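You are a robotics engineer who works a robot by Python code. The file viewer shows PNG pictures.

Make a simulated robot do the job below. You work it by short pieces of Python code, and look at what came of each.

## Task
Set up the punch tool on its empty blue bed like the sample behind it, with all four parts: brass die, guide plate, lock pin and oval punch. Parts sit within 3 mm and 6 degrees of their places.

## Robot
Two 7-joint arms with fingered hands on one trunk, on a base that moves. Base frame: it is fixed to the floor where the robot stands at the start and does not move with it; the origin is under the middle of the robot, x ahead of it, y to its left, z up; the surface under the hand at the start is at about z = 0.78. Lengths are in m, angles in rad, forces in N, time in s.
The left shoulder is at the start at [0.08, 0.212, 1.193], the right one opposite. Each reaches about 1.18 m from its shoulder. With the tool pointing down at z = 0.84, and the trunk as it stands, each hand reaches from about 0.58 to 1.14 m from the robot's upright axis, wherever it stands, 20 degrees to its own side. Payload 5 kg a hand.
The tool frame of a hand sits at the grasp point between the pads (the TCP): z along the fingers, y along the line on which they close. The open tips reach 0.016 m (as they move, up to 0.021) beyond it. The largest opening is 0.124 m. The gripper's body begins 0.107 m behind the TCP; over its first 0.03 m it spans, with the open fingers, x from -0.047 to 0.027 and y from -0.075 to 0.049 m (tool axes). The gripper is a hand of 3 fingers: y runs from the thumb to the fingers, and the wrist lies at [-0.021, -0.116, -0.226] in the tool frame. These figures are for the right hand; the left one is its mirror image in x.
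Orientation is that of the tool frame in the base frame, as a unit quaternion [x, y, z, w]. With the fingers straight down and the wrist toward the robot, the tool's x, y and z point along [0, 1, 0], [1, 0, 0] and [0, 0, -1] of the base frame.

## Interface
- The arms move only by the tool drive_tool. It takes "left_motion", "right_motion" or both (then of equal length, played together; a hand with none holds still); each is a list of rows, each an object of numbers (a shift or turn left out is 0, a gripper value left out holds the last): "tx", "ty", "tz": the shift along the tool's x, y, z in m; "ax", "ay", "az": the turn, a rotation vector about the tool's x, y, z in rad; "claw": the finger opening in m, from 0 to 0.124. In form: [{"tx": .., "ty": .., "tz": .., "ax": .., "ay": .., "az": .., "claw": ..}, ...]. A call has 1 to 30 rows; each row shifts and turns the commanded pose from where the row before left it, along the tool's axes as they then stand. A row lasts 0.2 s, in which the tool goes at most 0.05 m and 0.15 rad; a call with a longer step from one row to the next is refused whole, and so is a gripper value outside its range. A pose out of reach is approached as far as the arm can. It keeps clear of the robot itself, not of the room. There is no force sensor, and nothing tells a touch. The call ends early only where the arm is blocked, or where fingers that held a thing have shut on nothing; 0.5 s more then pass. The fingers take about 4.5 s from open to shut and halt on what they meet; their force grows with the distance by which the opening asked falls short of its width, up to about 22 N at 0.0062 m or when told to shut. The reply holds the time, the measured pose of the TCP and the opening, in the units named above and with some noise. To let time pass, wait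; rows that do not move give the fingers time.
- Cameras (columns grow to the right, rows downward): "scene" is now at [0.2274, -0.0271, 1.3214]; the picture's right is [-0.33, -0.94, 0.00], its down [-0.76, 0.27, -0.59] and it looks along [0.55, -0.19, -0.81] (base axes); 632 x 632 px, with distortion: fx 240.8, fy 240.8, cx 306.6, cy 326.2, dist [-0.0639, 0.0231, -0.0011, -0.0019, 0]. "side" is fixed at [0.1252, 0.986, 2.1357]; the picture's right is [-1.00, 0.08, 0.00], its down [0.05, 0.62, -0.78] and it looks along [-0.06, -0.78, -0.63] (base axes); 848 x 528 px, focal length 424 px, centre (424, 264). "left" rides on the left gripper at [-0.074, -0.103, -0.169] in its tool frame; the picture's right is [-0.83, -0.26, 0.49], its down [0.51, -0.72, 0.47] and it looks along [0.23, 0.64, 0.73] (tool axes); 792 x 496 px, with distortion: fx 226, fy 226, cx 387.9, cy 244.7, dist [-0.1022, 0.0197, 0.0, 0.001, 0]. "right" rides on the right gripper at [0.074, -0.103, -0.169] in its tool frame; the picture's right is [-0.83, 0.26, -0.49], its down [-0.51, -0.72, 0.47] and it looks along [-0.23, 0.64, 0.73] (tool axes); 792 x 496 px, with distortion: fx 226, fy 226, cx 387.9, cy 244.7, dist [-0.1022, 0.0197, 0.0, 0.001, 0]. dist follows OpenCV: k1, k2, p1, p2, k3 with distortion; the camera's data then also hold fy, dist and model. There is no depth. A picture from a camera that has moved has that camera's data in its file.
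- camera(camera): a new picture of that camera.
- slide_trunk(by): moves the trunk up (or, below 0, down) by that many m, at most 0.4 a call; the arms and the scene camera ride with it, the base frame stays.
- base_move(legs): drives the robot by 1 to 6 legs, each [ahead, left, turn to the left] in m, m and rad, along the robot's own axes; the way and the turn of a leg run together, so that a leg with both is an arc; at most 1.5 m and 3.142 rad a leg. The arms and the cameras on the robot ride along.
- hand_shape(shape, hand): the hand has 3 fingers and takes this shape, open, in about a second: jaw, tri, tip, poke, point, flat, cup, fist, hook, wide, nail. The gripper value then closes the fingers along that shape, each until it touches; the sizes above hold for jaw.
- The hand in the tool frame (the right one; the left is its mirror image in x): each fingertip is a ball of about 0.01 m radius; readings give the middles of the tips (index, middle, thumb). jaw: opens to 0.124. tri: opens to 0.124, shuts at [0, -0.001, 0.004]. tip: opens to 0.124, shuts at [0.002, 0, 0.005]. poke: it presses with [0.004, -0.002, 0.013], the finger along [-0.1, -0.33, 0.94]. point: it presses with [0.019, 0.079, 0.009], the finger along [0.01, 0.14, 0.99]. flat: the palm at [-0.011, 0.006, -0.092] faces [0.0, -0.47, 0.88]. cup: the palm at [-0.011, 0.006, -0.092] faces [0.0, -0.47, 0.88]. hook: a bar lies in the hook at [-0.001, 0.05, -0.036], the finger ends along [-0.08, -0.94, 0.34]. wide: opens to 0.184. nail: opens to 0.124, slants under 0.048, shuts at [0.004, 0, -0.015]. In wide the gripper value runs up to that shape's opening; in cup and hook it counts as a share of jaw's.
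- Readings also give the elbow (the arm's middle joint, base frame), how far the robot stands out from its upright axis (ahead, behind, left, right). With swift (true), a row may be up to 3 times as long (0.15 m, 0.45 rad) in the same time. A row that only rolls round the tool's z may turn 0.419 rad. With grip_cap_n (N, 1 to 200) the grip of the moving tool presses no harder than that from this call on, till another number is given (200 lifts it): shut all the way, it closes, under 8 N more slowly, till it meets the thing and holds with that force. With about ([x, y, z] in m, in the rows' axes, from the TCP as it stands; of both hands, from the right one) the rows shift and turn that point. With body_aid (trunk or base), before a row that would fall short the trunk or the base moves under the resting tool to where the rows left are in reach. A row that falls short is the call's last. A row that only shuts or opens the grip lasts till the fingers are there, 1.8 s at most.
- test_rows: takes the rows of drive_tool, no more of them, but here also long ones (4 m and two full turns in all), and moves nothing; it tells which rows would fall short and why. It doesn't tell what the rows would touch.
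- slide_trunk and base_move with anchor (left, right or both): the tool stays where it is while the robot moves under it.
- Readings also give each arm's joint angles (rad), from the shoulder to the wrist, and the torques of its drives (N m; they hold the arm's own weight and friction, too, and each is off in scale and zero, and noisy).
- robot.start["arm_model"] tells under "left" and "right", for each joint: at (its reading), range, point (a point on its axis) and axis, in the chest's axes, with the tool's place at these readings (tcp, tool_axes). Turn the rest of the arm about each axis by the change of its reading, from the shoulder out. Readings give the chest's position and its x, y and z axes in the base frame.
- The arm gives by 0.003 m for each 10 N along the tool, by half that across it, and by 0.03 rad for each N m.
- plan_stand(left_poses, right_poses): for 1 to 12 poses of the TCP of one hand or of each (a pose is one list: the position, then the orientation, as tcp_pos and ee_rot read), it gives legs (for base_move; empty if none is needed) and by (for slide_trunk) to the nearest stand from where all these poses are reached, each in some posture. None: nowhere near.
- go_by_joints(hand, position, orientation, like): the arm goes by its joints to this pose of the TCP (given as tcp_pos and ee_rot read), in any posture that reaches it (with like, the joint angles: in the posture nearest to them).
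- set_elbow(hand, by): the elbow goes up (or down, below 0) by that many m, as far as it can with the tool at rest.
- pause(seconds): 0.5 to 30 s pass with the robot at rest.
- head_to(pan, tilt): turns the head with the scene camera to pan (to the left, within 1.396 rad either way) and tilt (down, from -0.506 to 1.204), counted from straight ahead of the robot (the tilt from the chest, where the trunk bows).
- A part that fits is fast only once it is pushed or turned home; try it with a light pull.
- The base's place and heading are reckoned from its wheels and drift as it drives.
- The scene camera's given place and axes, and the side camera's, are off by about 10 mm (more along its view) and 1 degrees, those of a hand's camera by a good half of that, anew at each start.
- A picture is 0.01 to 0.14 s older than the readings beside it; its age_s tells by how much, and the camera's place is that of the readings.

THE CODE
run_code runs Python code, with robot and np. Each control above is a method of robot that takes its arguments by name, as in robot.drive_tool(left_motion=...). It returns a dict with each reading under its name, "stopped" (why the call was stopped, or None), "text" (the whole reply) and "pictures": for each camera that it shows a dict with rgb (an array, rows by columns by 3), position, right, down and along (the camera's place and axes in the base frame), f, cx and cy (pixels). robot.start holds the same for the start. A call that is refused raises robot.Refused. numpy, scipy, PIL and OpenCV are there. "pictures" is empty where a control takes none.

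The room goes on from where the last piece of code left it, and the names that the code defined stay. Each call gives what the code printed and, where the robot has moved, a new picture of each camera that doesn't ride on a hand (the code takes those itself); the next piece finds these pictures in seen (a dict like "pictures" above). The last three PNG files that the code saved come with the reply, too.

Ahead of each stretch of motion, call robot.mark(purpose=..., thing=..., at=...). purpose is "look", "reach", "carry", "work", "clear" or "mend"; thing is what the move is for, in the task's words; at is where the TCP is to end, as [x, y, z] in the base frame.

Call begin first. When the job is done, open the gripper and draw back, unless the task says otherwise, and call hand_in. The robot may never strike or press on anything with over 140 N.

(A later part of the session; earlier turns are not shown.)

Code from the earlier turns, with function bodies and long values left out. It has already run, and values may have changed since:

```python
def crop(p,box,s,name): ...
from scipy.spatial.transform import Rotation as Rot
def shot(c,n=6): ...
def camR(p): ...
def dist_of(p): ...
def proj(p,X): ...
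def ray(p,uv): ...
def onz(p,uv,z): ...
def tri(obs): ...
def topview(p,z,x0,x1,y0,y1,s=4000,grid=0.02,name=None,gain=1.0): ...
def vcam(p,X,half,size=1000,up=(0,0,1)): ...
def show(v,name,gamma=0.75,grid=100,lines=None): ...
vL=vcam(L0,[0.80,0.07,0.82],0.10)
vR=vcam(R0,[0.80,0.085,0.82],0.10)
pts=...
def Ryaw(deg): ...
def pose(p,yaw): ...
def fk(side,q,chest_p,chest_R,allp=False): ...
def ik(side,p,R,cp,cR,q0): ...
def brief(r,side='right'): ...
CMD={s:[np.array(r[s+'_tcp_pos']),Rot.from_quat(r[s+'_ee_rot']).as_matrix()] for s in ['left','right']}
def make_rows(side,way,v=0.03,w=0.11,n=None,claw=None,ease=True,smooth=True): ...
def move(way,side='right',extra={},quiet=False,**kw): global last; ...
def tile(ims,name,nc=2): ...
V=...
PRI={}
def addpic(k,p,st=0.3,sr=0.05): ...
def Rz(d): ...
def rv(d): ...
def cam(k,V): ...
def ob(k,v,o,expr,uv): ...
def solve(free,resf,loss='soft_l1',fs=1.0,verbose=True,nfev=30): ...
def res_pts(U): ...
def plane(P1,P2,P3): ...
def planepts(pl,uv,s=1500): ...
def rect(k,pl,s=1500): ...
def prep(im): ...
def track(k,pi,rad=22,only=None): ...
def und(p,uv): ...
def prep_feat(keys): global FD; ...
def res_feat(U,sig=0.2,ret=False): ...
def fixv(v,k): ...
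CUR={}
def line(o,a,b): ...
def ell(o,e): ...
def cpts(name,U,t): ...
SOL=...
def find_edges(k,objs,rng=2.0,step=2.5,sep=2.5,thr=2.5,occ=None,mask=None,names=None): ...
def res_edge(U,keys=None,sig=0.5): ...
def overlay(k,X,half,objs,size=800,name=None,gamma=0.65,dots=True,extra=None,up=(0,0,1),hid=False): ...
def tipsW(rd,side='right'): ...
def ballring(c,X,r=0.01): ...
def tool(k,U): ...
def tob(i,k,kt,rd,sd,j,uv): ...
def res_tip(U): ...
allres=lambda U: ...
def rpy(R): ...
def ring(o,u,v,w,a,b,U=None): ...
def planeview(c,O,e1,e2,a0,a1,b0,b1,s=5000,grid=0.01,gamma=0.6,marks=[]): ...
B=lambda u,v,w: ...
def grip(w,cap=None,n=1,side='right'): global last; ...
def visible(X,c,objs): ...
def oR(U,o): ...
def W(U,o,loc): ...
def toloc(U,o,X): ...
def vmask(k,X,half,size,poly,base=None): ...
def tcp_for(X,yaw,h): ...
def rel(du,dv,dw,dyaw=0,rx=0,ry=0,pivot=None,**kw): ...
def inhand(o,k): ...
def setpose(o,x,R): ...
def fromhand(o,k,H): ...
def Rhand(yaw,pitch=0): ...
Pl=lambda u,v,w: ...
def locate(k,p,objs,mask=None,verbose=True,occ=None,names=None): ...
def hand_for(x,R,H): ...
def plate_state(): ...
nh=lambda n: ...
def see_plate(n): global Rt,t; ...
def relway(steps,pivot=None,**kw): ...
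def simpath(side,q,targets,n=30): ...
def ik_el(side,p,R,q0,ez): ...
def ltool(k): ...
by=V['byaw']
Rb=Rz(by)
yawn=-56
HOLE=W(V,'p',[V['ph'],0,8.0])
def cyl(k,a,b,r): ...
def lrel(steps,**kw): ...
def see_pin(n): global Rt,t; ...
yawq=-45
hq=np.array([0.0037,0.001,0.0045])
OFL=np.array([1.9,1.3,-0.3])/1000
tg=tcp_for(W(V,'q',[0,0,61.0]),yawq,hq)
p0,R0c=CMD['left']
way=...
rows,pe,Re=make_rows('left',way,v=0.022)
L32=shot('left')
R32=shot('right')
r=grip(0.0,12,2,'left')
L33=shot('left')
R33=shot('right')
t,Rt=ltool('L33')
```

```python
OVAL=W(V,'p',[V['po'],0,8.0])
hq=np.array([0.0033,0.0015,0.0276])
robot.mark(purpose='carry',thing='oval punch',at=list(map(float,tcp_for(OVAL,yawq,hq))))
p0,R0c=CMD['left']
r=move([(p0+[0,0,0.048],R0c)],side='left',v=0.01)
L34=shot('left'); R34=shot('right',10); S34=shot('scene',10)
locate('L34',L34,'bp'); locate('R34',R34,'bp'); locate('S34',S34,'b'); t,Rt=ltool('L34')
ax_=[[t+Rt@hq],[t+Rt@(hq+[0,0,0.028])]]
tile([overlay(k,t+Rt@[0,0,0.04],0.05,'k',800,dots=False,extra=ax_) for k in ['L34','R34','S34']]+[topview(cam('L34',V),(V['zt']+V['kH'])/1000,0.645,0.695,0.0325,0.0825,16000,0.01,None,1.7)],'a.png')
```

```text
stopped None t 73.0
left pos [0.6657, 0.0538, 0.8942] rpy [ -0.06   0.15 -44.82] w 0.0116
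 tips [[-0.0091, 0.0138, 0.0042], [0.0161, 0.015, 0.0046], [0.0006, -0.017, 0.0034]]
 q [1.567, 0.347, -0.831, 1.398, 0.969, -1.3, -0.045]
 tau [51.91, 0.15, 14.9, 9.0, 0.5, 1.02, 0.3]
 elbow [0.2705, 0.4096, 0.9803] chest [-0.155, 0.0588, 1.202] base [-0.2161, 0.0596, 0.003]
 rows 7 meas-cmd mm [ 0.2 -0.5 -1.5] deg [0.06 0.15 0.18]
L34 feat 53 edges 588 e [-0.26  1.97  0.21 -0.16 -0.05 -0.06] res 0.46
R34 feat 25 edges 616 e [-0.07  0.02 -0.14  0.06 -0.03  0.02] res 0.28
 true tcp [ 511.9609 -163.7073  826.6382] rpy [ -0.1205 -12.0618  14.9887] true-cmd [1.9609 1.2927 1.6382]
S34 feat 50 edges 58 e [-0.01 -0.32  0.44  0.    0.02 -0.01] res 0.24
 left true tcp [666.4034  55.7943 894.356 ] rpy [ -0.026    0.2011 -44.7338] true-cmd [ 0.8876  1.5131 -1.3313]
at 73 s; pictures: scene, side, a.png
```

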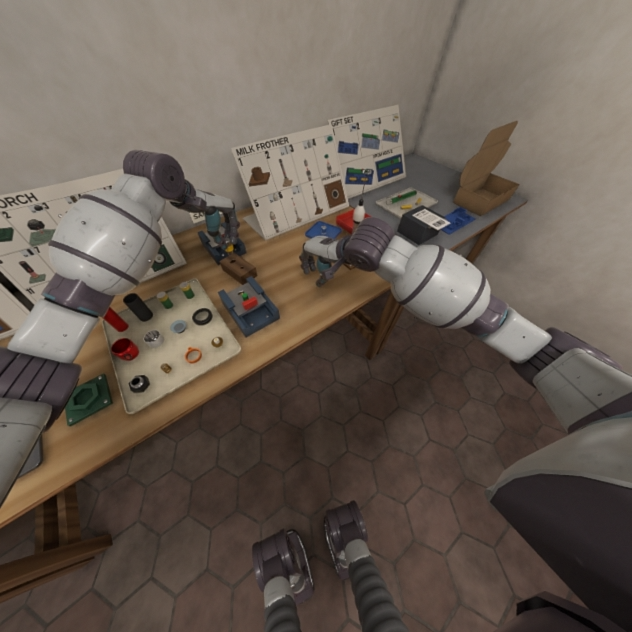

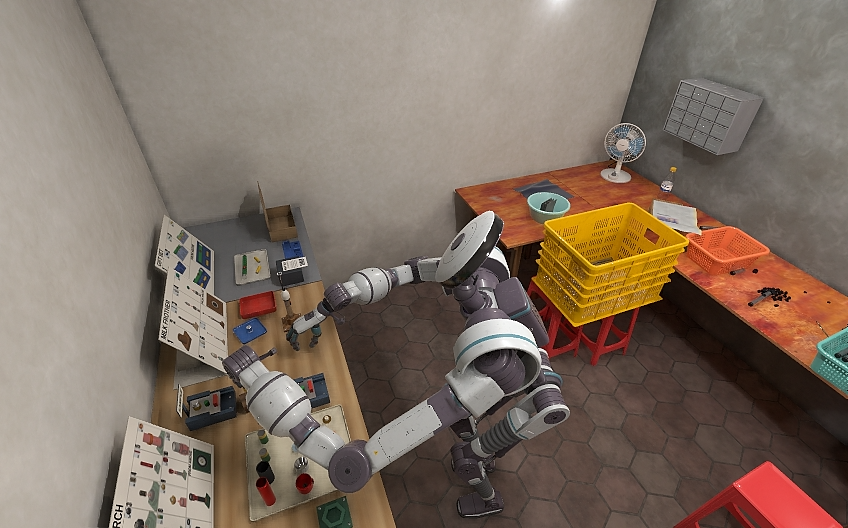

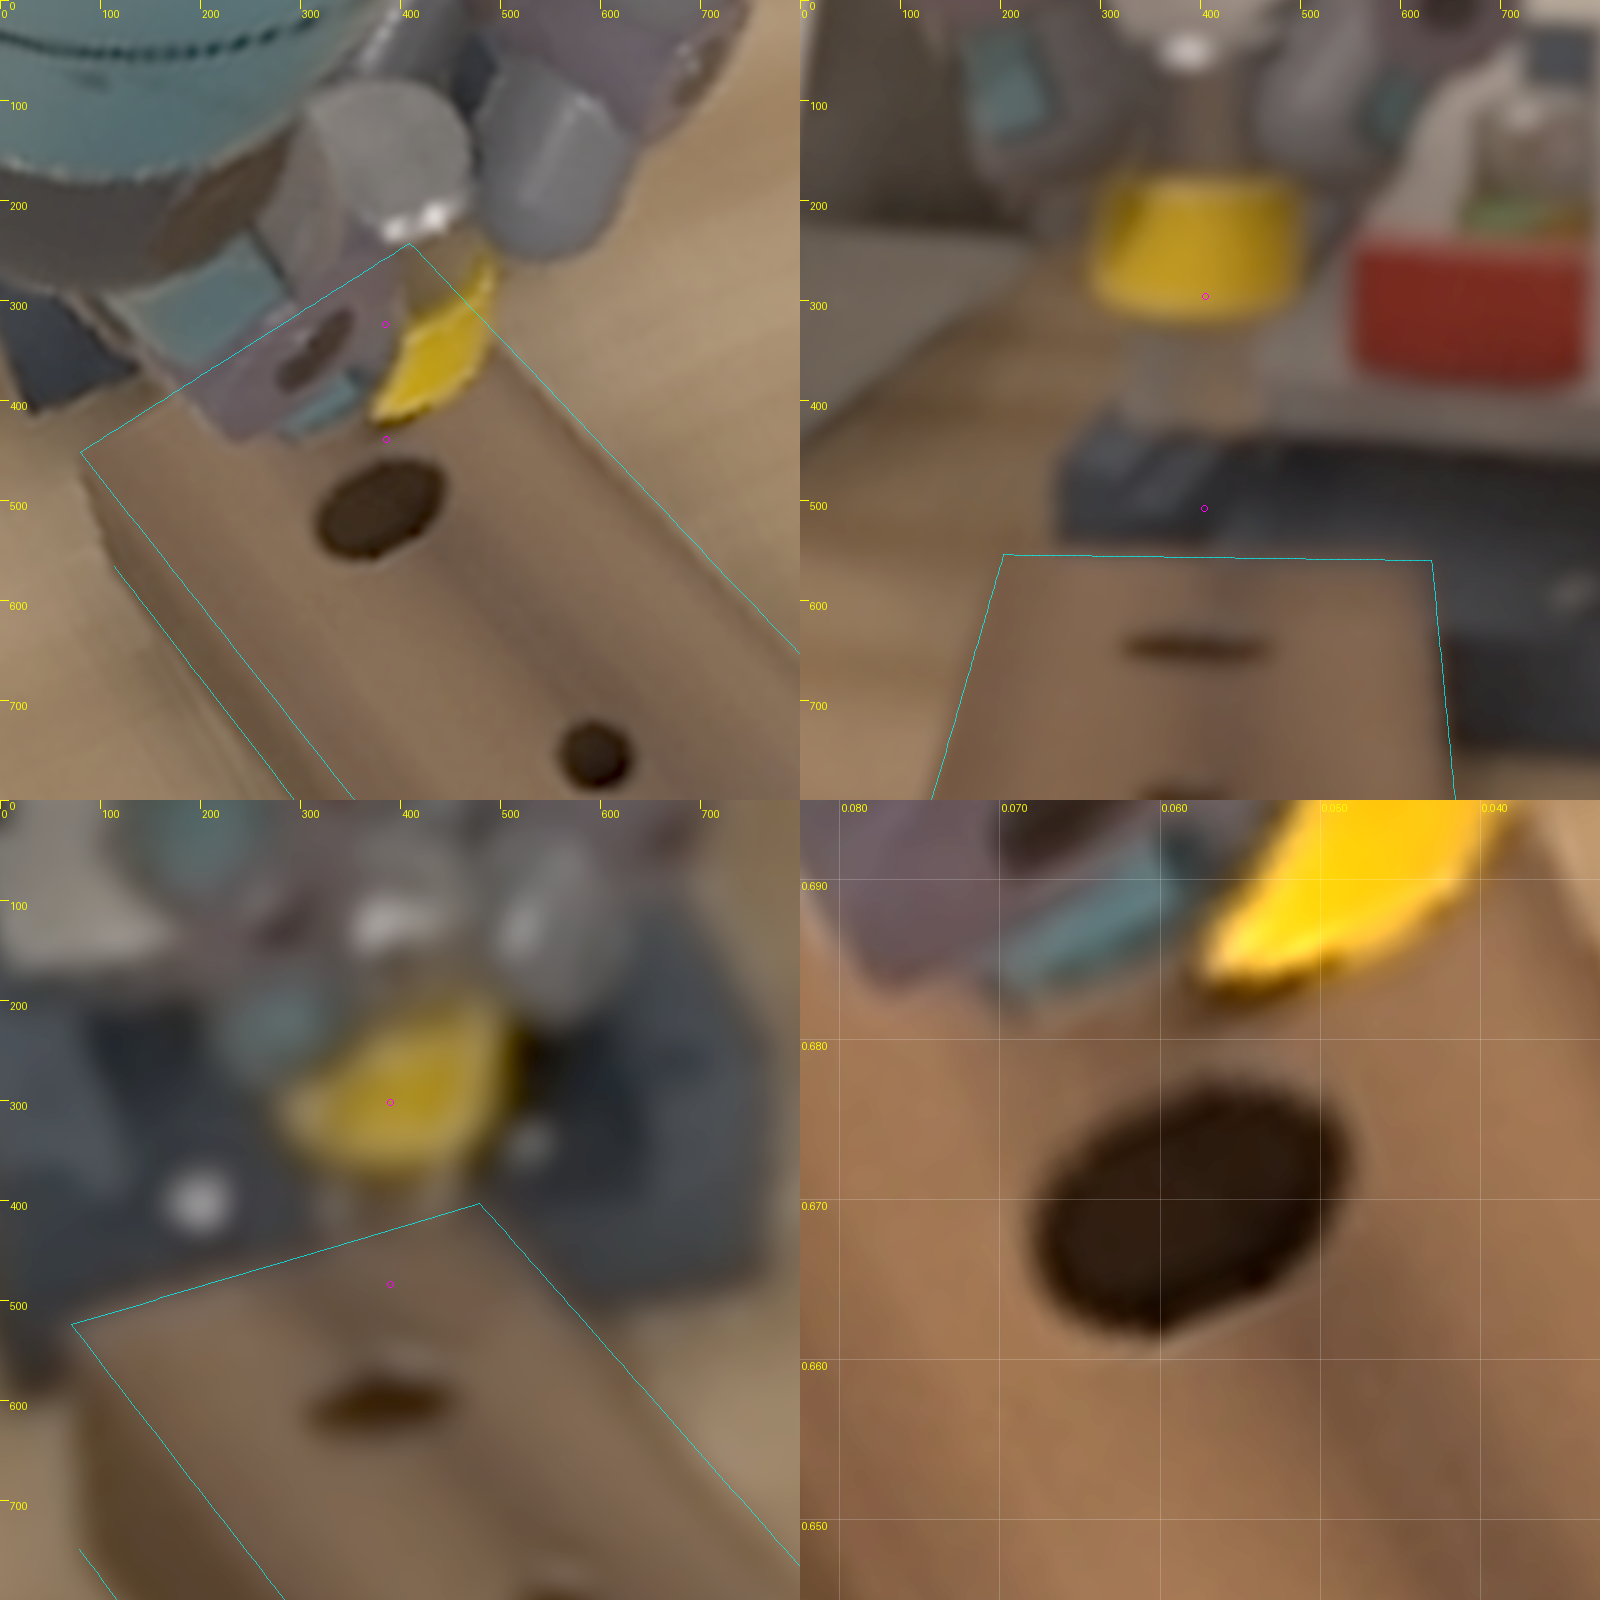

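```python
yawq2=-45-(V['kyaw']-V['pyaw']); print(yawq2)
hq=np.array([0.0032,0.0006,0.0278]); OFL=np.array([0.8,-0.2,-0.9])/1000
tg=tcp_for(OVAL+[0,0,0.018+0.011],yawq2,hq)-OFL
p0,R0c=CMD['left']
r=move([(np.r_[(p0+0.85*(tg-p0))[:2],p0[2]],yawq2),(tg,yawq2)],side='left',v=0.022)
def see_punch(n,half=0.035):
    global t,Rt
    a,b,c=shot('left'),shot('right',10),shot('scene',12)
    locate(f'L{n}',a,'bp'); locate(f'R{n}',b,'bp'); locate(f'S{n}',c,'bk'); t,Rt=ltool(f'L{n}')
    print('collar',toloc(V,'b',t+Rt@hq),toloc(V,'b',OVAL))
see_punch(35)
ax_=[[t+Rt@hq],[t+Rt@(hq+[0,0,0.018])]]
tile([overlay(k,t+Rt@[0,0,0.025],0.035,'p',800,dots=False,extra=ax_) for k in ['L35','R35','S35']],'a.png')
```

```text
-56.97513845986528
stopped None t 75.4
left pos [0.5136, 0.0553, 0.8806] rpy [ -0.14  -0.08 -56.9 ] w 0.0116
 tips [[-0.0091, 0.0138, 0.0042], [0.0161, 0.015, 0.0046], [0.0006, -0.017, 0.0034]]
 q [1.408, 0.506, -0.826, 1.82, 1.051, -1.361, -0.031]
 tau [43.67, 2.76, 17.19, 8.89, 0.52, 1.22, 0.06]
 elbow [0.2087, 0.4795, 0.9353] chest [-0.1565, 0.0596, 1.2042] base [-0.2161, 0.0596, 0.003]
 rows 10 meas-cmd mm [ 0.4 -0.7 -1.6] deg [-0.14  0.08  0.08]
L35 feat 40 edges 304 e [-1.58 -0.41  0.54 -0.04 -0.    0.05] res 0.33
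R35 feat 16 edges 611 e [-0.13  0.27 -0.1   0.08 -0.04  0.04] res 0.23
 true tcp [ 511.8943 -163.6935  826.5321] rpy [ -0.0786 -12.0849  14.9856] true-cmd [1.8943 1.3065 1.5321]
S35 feat 58 edges 81 e [ 0.12 -0.48  0.42 -0.01  0.01  0.  ] res 0.28
 left true tcp [513.6889  56.1817 880.4106] rpy [ -0.1773   0.0153 -56.8932] true-cmd [ 0.5318  0.1505 -1.8085]
collar [114.6676   1.1444  70.7134] [114.9063   0.7425  42.6318]
at 75 s; pictures: scene, side, a.png
```

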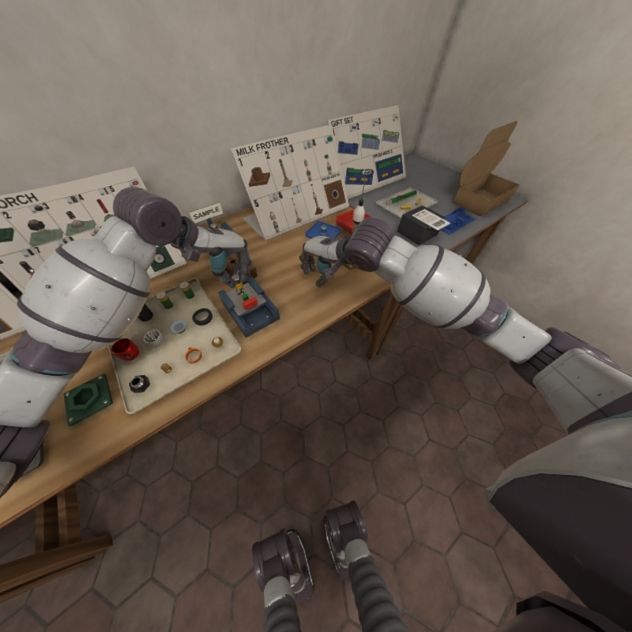

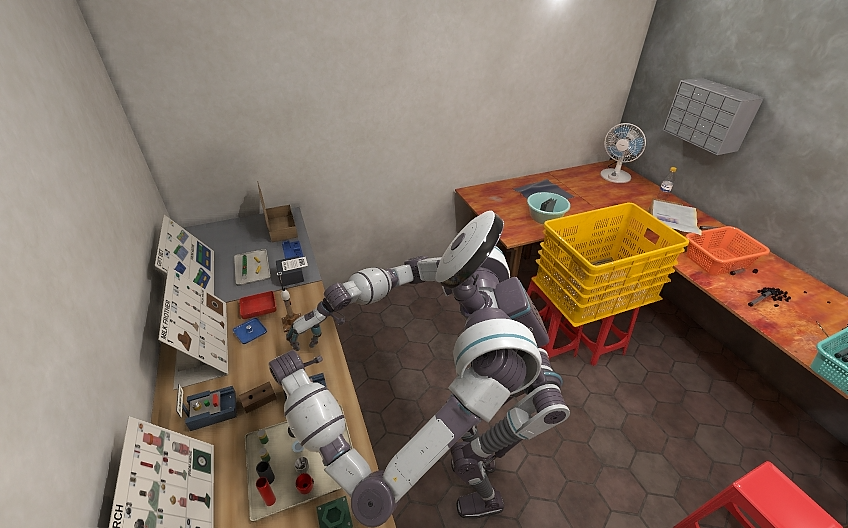

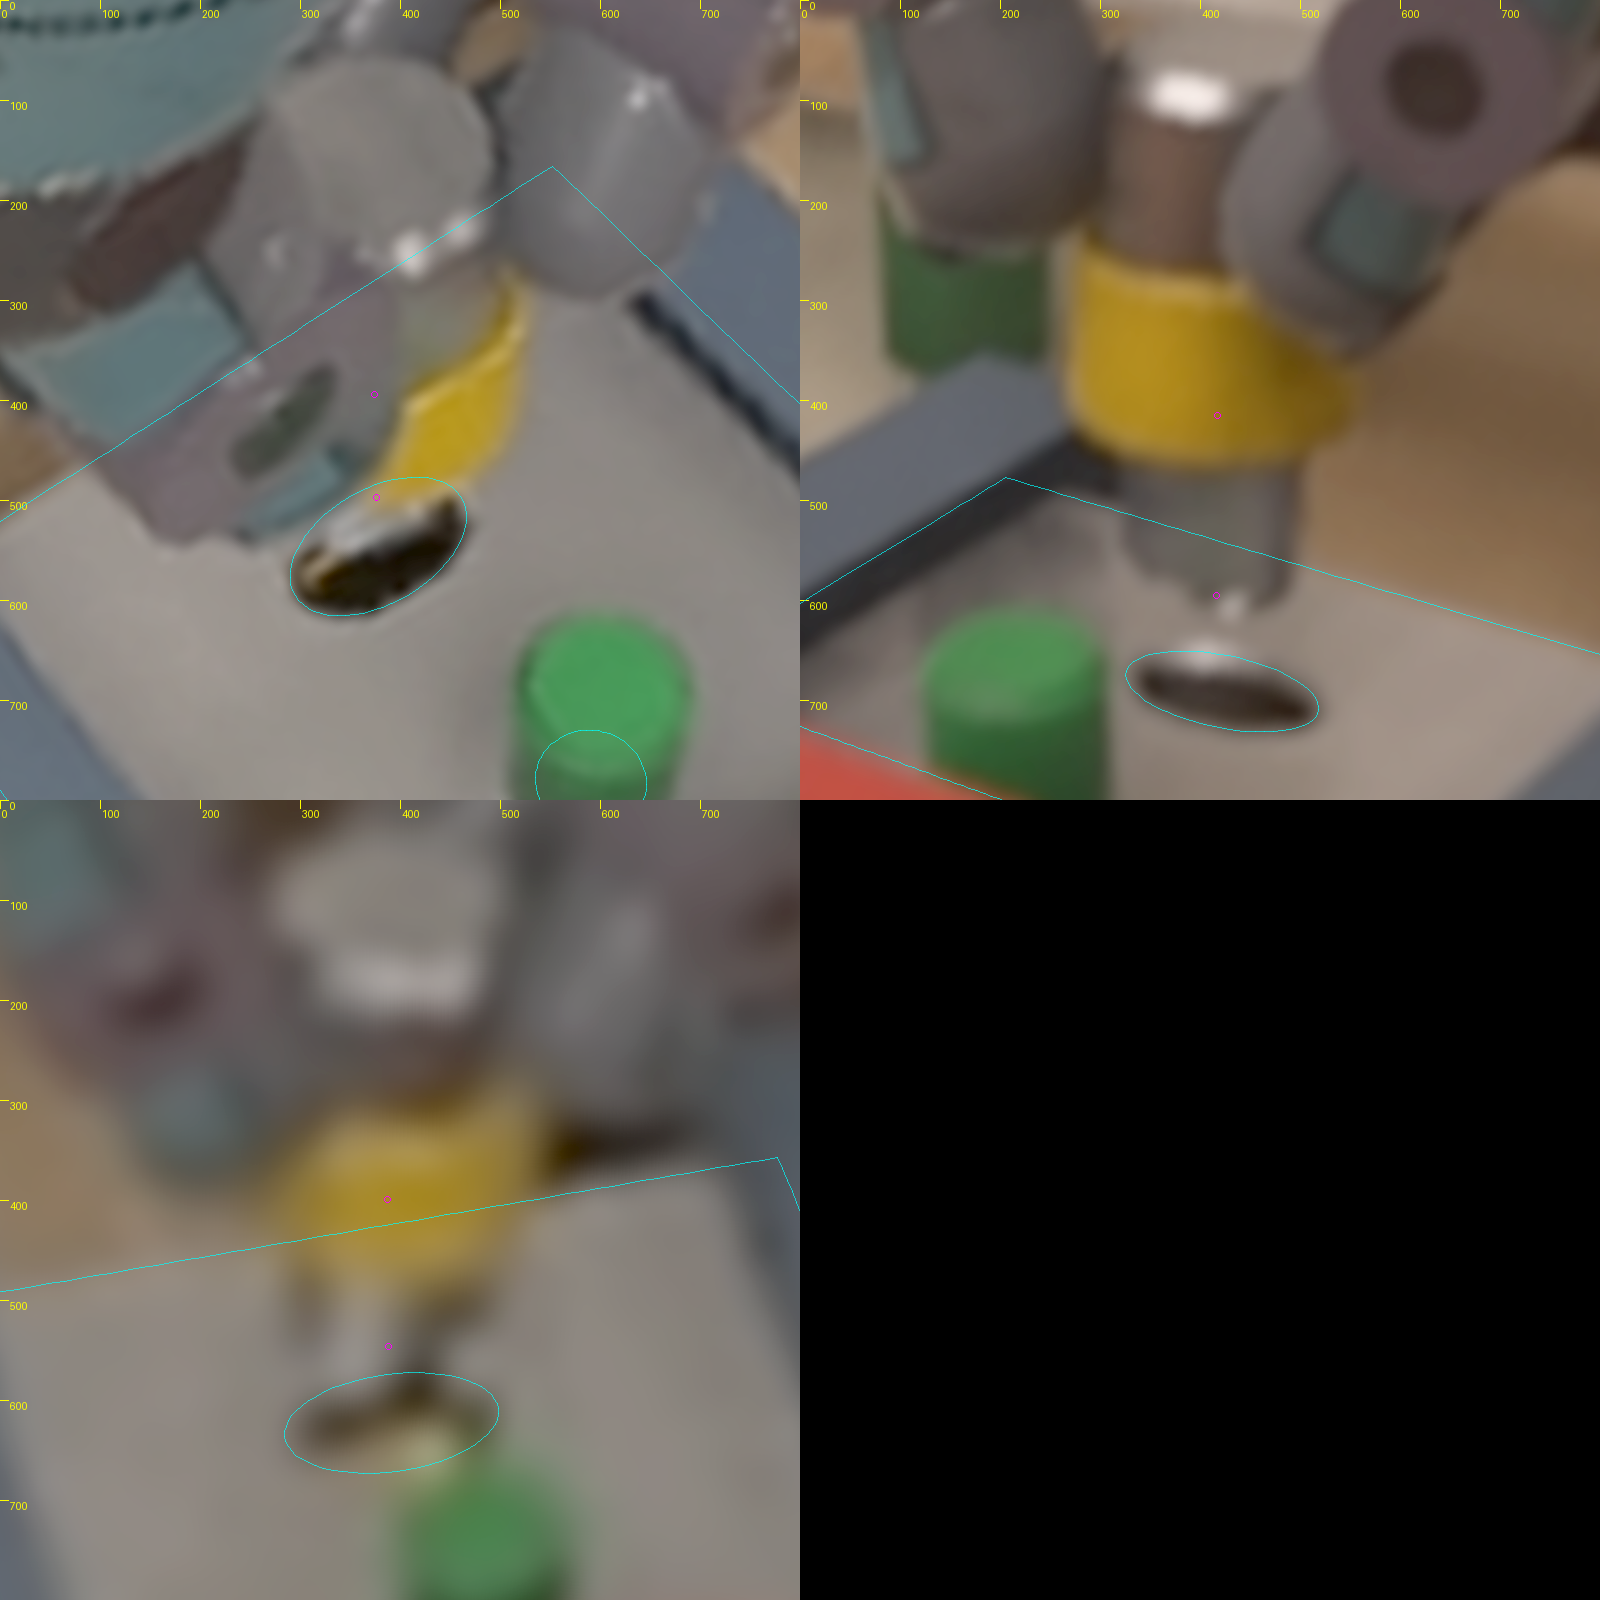

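```python
def punch_lines(k,x,R,a=8.9,b=5.2,Ls=18):
    c=cam(k,V); th=np.linspace(0,2*np.pi,60); out=[]
    def rg(z,ra,rb): return x+np.stack([rb*np.cos(th),ra*np.sin(th),z+0*th],1)@R.T/1000
    def sil(z0,z1,ra,rb):
        A,B_=rg(z0,ra,rb),rg(z1,ra,rb); e=np.cross(x-c['position'],R[:,2]); s_=(A-x)@e
        return [[A[i],B_[i]] for i in (s_.argmax(),s_.argmin())]
    out+=[rg(30.7,10.8,10.8),rg(0,12.5,12.5),rg(-Ls+1.5,a,b),rg(-Ls,a-1.2,b-1.2)]+sil(0,-Ls+1.5,a,b)+sil(1,14,13,13)
    return out
x=t+Rt@hq
ims=[]
for k in ['L35','R35']:
    v=vcam(cam(k,V),x+[0,0,0.003],0.03,900); v['rgb']=np.clip((v['rgb'].astype(float)-15)*1.7,0,255).astype(np.uint8)
    ims+=[show(v,None,0.9),show(v,None,0.9,lines=punch_lines(k,x,Rb))]
tile(ims,'a.png')
```

```text
at 75 s; pictures: a.png
```

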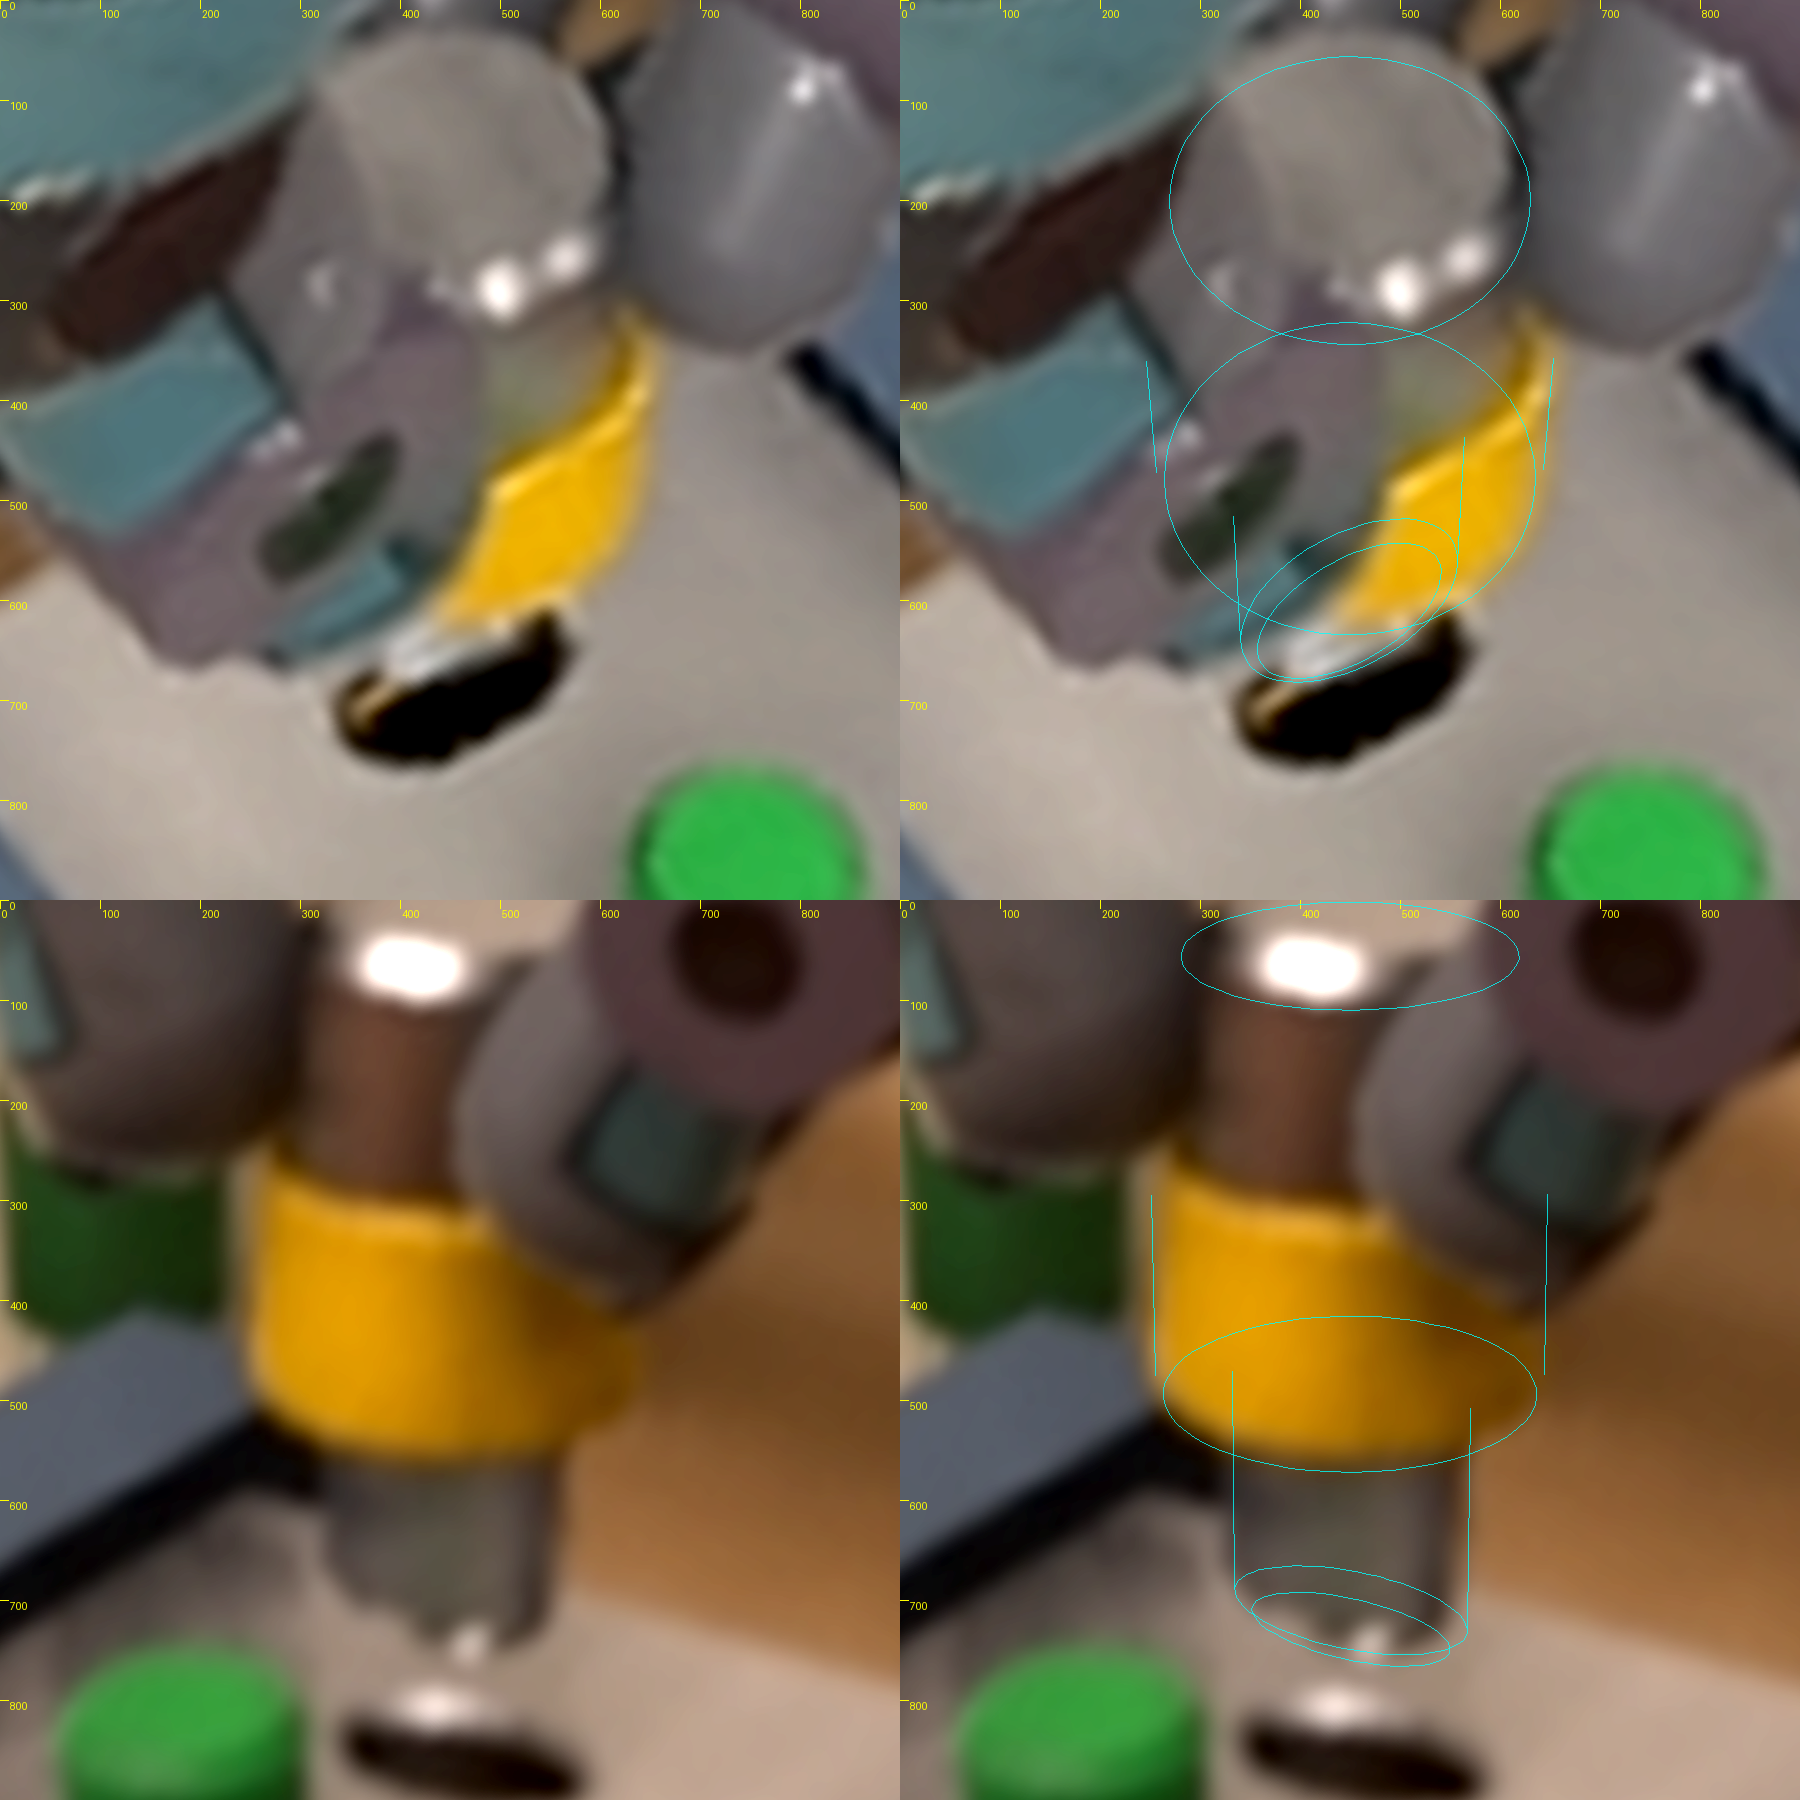

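```python
for k_ in ['x','y','Z','yaw','Rx','Ry']: V['u'+k_]=0.
setpose('u',x+[0,0,0.0008],Rb@rv([-1.5,1.5,0]))
V.update(sa=8.9,sb=5.2,uL=17.7,uc=13.0,ut=10.6,uT=30.7)
ell('u','0,0,uT,ut,ut'); ell('u','0,0,0.3,uc-0.3,uc-0.3')
SOL+=[('u','c','ut,ut,0,uT'),('u','c','uc-0.35,uc-0.35,0.3,14')]
def add_sil(k):
    c=cam(k,V); d=toloc(V,'u',c['position']); az=np.arctan2(d[1],d[0]); names=[]
    for sg in (1,-1):
        e=az+sg*np.pi/2; ce,se=np.cos(e),np.sin(e)
        line('u',f'uc*{ce:.4f},uc*{se:.4f},1',f'uc*{ce:.4f},uc*{se:.4f},14'); names.append(list(CUR)[-1])
        if k[0]=='R':
            e2=f'{np.degrees(e)+V["uyaw"]:.3f}'
            h=f'hs({e2}-uyaw,sa,sb)'
            line('u',f'{h}[0],{h}[1],0',f'{h}[0],{h}[1],-uL+1'); names.append(list(CUR)[-1])
    return names
def hs(e,a,b):
    ce,se=np.cos(np.radians(e)),np.sin(np.radians(e)); h=np.sqrt(b*b*ce*ce+a*a*se*se); return b*b*ce/h,a*a*se/h
V['hs']=hs
Xv=x+[0,0,0.003]
mLq=vmask('L35',Xv,0.03,900,[(335,60),(420,0),(560,20),(635,130),(625,240),(690,370),(670,560),(560,650),(450,650),(500,500),(500,220),(380,180)])
mRq=vmask('R35',Xv,0.03,900,[(220,300),(480,330),(680,420),(680,520),(600,600),(590,720),(300,680),(290,570),(220,520)])
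nL,nR=add_sil('L35'),add_sil('R35')
PRI.update(uRx=(0,3),uRy=(0,3),uc=(13,0.2),ut=(10.7,0.2),uT=(30.7,0.3),sa=(9,0.2),sb=(5.3,0.3),uyaw=(by,6))
for rng in (1.5,1):
    print(find_edges('L35','u',rng,step=1.2,sep=1,mask=mLq,names=lambda n:':E' in n or n in nL),find_edges('R35','u',rng,step=1.2,sep=1,mask=mRq,names=lambda n:':E' in n or n in nR))
    solve('ux uy uZ uyaw uRx uRy uc ut uT sa sb'.split(),lambda U:res_edge(U,['L35','R35'],0.3),verbose=rng==1)
def punch_state(): print(toloc(V,'b',W(V,'u',[[0,0,30.7],[0,0,0],[0,0,-17.7]])),'rot',np.degrees(Rot.from_matrix(Rb.T@oR(V,'u')).as_rotvec()))
punch_state()
tile([overlay(k,Xv,0.03,'u',900) for k in ['L35','R35']],'a.png')
```

```text
44 51
47 53
rms 0.7666267883498861 111
ux 516.60±0.13; uy 57.80±0.13; uZ 71.34±0.12; uyaw 19.38±3.07; uRx 0.89±0.39; uRy 2.03±0.47; uc 13.02±0.09; ut 11.05±0.13; uT 31.17±0.21; sa 8.94±0.17; sb 5.27±0.30
[[115.8733   1.1188 102.0215]
 [114.766    1.5495  71.3445]
 [114.1276   1.7979  53.6578]] rot [0.8456 2.0506 2.3008]
at 75 s; pictures: a.png
```

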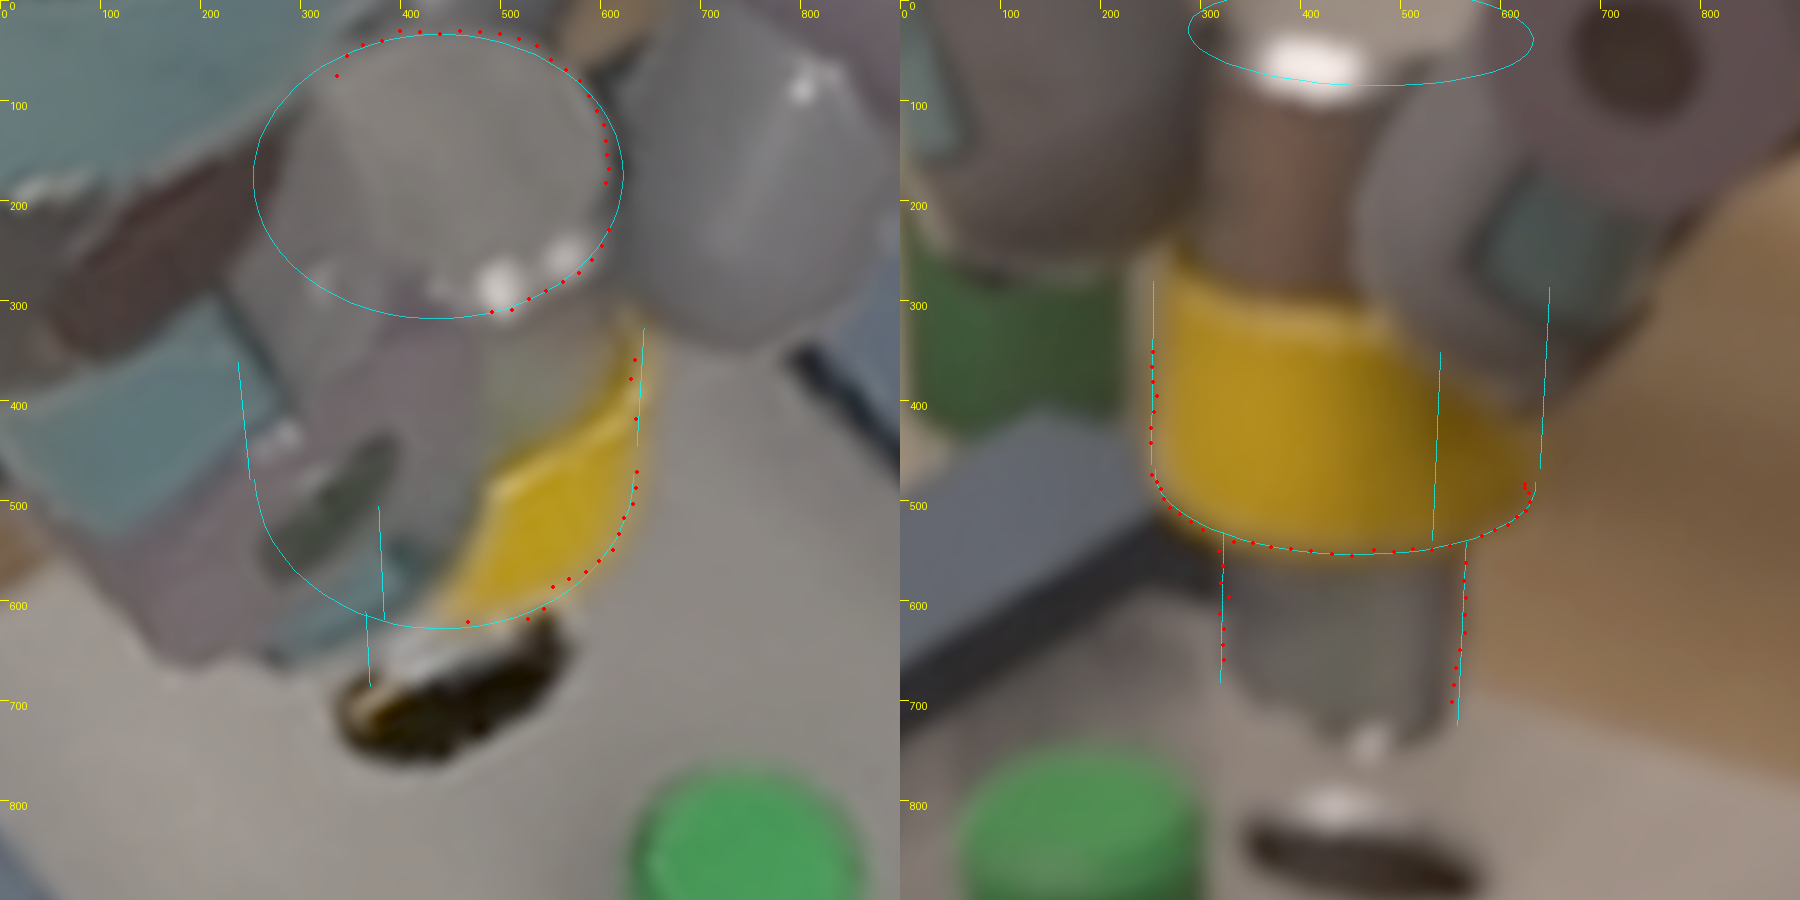

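```python
HU=inhand('u','L35'); piv=HU[0]+HU[1]@[0,0,-0.0177]
p,R=CMD['left']; Q=Rb@rv([-0.85,-2.0,-1.0])@Rb.T
pn=p+Rb@np.array([0.8,-1.1,-9.0])/1000+R@piv-Q@R@piv
r=move([(pn,Q@R)],side='left',v=0.004)
def fit_punch(n):
    see_punch(n); kL,kR=f'L{n}',f'R{n}'; fromhand('u',kL,HU); print('from hand'); punch_state()
    Xv=W(V,'u',[0,0,2.4])
    mRq=vmask(kR,Xv,0.03,900,[(220,300),(480,330),(680,420),(680,520),(600,600),(590,720),(300,680),(290,570),(220,520)])
    find_edges(kL,'u',1.2,step=1.2,sep=1,mask=mLq,names=lambda n:':E' in n or n in nL,occ='upn'); find_edges(kR,'u',1.5,step=1.2,sep=1,mask=mRq,names=lambda n:':E' in n or n in nR,occ='upn')
    solve('ux uy uZ uRx uRy'.split(),lambda U:res_edge(U,[kL,kR],0.3)); punch_state()
    tile([overlay(k,Xv,0.03,'upn',900) for k in [kL,kR]],'a.png')
fit_punch(36)
```

```text
stopped None t 76.3
left pos [0.5107, 0.0557, 0.8716] rpy [  1.7   -1.56 -57.97] w 0.0122
 tips [[-0.0087, 0.0157, 0.0048], [0.016, 0.0142, 0.0049], [-0.0007, -0.0169, 0.0028]]
 q [1.386, 0.517, -0.829, 1.838, 1.026, -1.323, -0.059]
 tau [42.84, 4.08, 16.12, 9.48, 0.15, 1.32, 0.07]
 elbow [0.2048, 0.485, 0.9301] chest [-0.1565, 0.0598, 1.2042] base [-0.2161, 0.0596, 0.003]
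 rows 3 meas-cmd mm [-1.8  0.3 -1.5] deg [-0.18 -0.11  0.02]
L36 feat 33 edges 306 e [-0.97 -0.66  1.39 -0.04 -0.04  0.1 ] res 0.35
R36 feat 15 edges 614 e [-0.05  0.19 -0.13  0.06 -0.03  0.03] res 0.23
 true tcp [ 511.906  -163.5898  826.6371] rpy [ -0.1051 -12.0666  14.986 ] true-cmd [1.906  1.4102 1.6371]
S36 feat 62 edges 77 e [ 0.15 -0.3   0.35 -0.    0.    0.  ] res 0.26
 left true tcp [513.3102  56.3927 871.7063] rpy [  1.607   -1.4342 -57.9554] true-cmd [ 0.7839  0.946  -1.3982]
collar [115.3885   0.9453  62.1434] [114.9063   0.7425  42.6318]
from hand
[[115.4464   1.411   93.4712]
 [115.4711   1.3589  62.7712]
 [115.4853   1.3289  45.0712]] rot [-0.0978 -0.045   1.2596]
rms 0.7585575501011949 107
ux 516.92±0.09; uy 57.87±0.11; uZ 62.91±0.10; uRx 0.51±0.28; uRy -0.19±0.26
[[115.0025   1.2404  93.6099]
 [115.0982   1.514   62.9113]
 [115.1534   1.6717  45.2121]] rot [ 0.5086 -0.1843  1.2596]
at 76 s; pictures: scene, side, a.png
```

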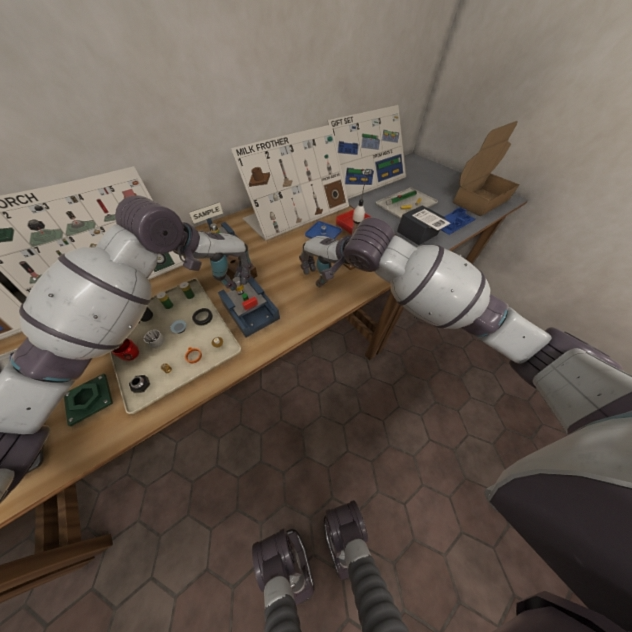

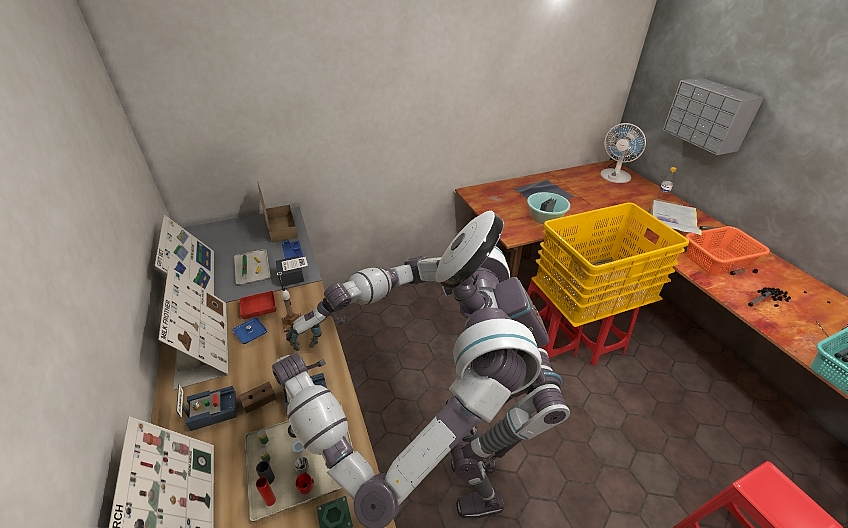

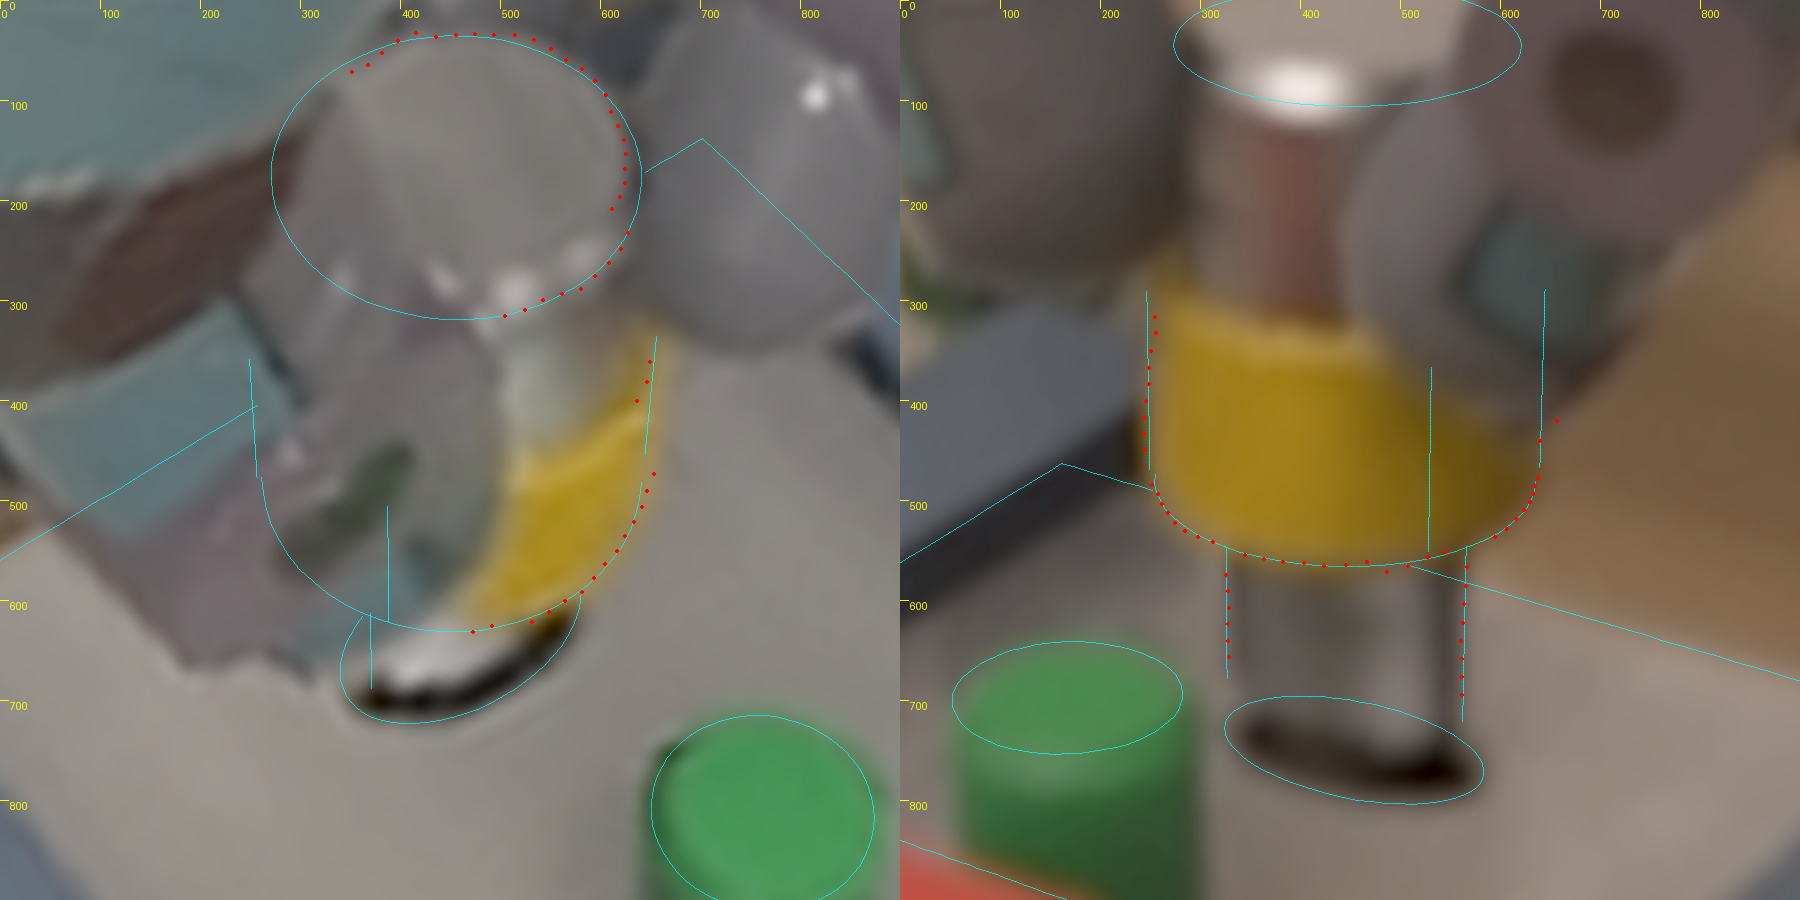

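```python
r=lrel([(-0.4,-0.9,-2),(-0.4,-1.0,-11)],v=0.003)
fit_punch(37)
```

```text
stopped None t 77.7
left pos [0.5141, 0.0544, 0.8608] rpy [  1.7   -1.56 -57.97] w 0.0124
 tips [[-0.0087, 0.0136, 0.0054], [0.016, 0.0142, 0.0049], [-0.0007, -0.0169, 0.0028]]
 q [1.375, 0.517, -0.834, 1.829, 1.018, -1.309, -0.066]
 tau [42.86, 3.82, 15.92, 9.52, 0.21, 1.28, 0.41]
 elbow [0.2004, 0.486, 0.9251] chest [-0.1564, 0.0595, 1.2042] base [-0.2161, 0.0596, 0.003]
 rows 5 meas-cmd mm [ 1.7  0.  -1.3] deg [-0.18 -0.11  0.02]
L37 feat 38 edges 319 e [-0.29 -0.91  1.31 -0.02 -0.09 -0.02] res 0.39
R37 feat 15 edges 600 e [-0.15  0.2  -0.09  0.06 -0.03  0.04] res 0.24
 true tcp [ 511.9933 -163.7181  826.4428] rpy [ -0.0975 -12.0676  14.9788] true-cmd [1.9933 1.2819 1.4428]
S37 feat 71 edges 77 e [ 0.33 -0.43  0.31 -0.01  0.   -0.01] res 0.27
 left true tcp [514.3965  55.7039 860.7461] rpy [  1.5814  -1.4119 -57.9392] true-cmd [ 1.9589  1.3305 -1.3583]
collar [116.2099  -0.0238  51.181 ] [114.9063   0.7425  42.6318]
from hand
[[116.2844   0.4338  82.5088]
 [116.2928   0.3897  51.8089]
 [116.2976   0.3642  34.1089]] rot [-0.0826 -0.0147  1.2752]
rms 0.8539179584705529 95
ux 517.85±0.09; uy 57.05±0.10; uZ 52.19±0.10; uRx 0.25±0.37; uRy 0.13±0.29
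[[115.8168   0.3316  82.8916]
 [115.7435   0.4654  52.1919]
 [115.7012   0.5426  34.4922]] rot [0.2512 0.1341 1.2752]
at 78 s; pictures: scene, side, a.png
```

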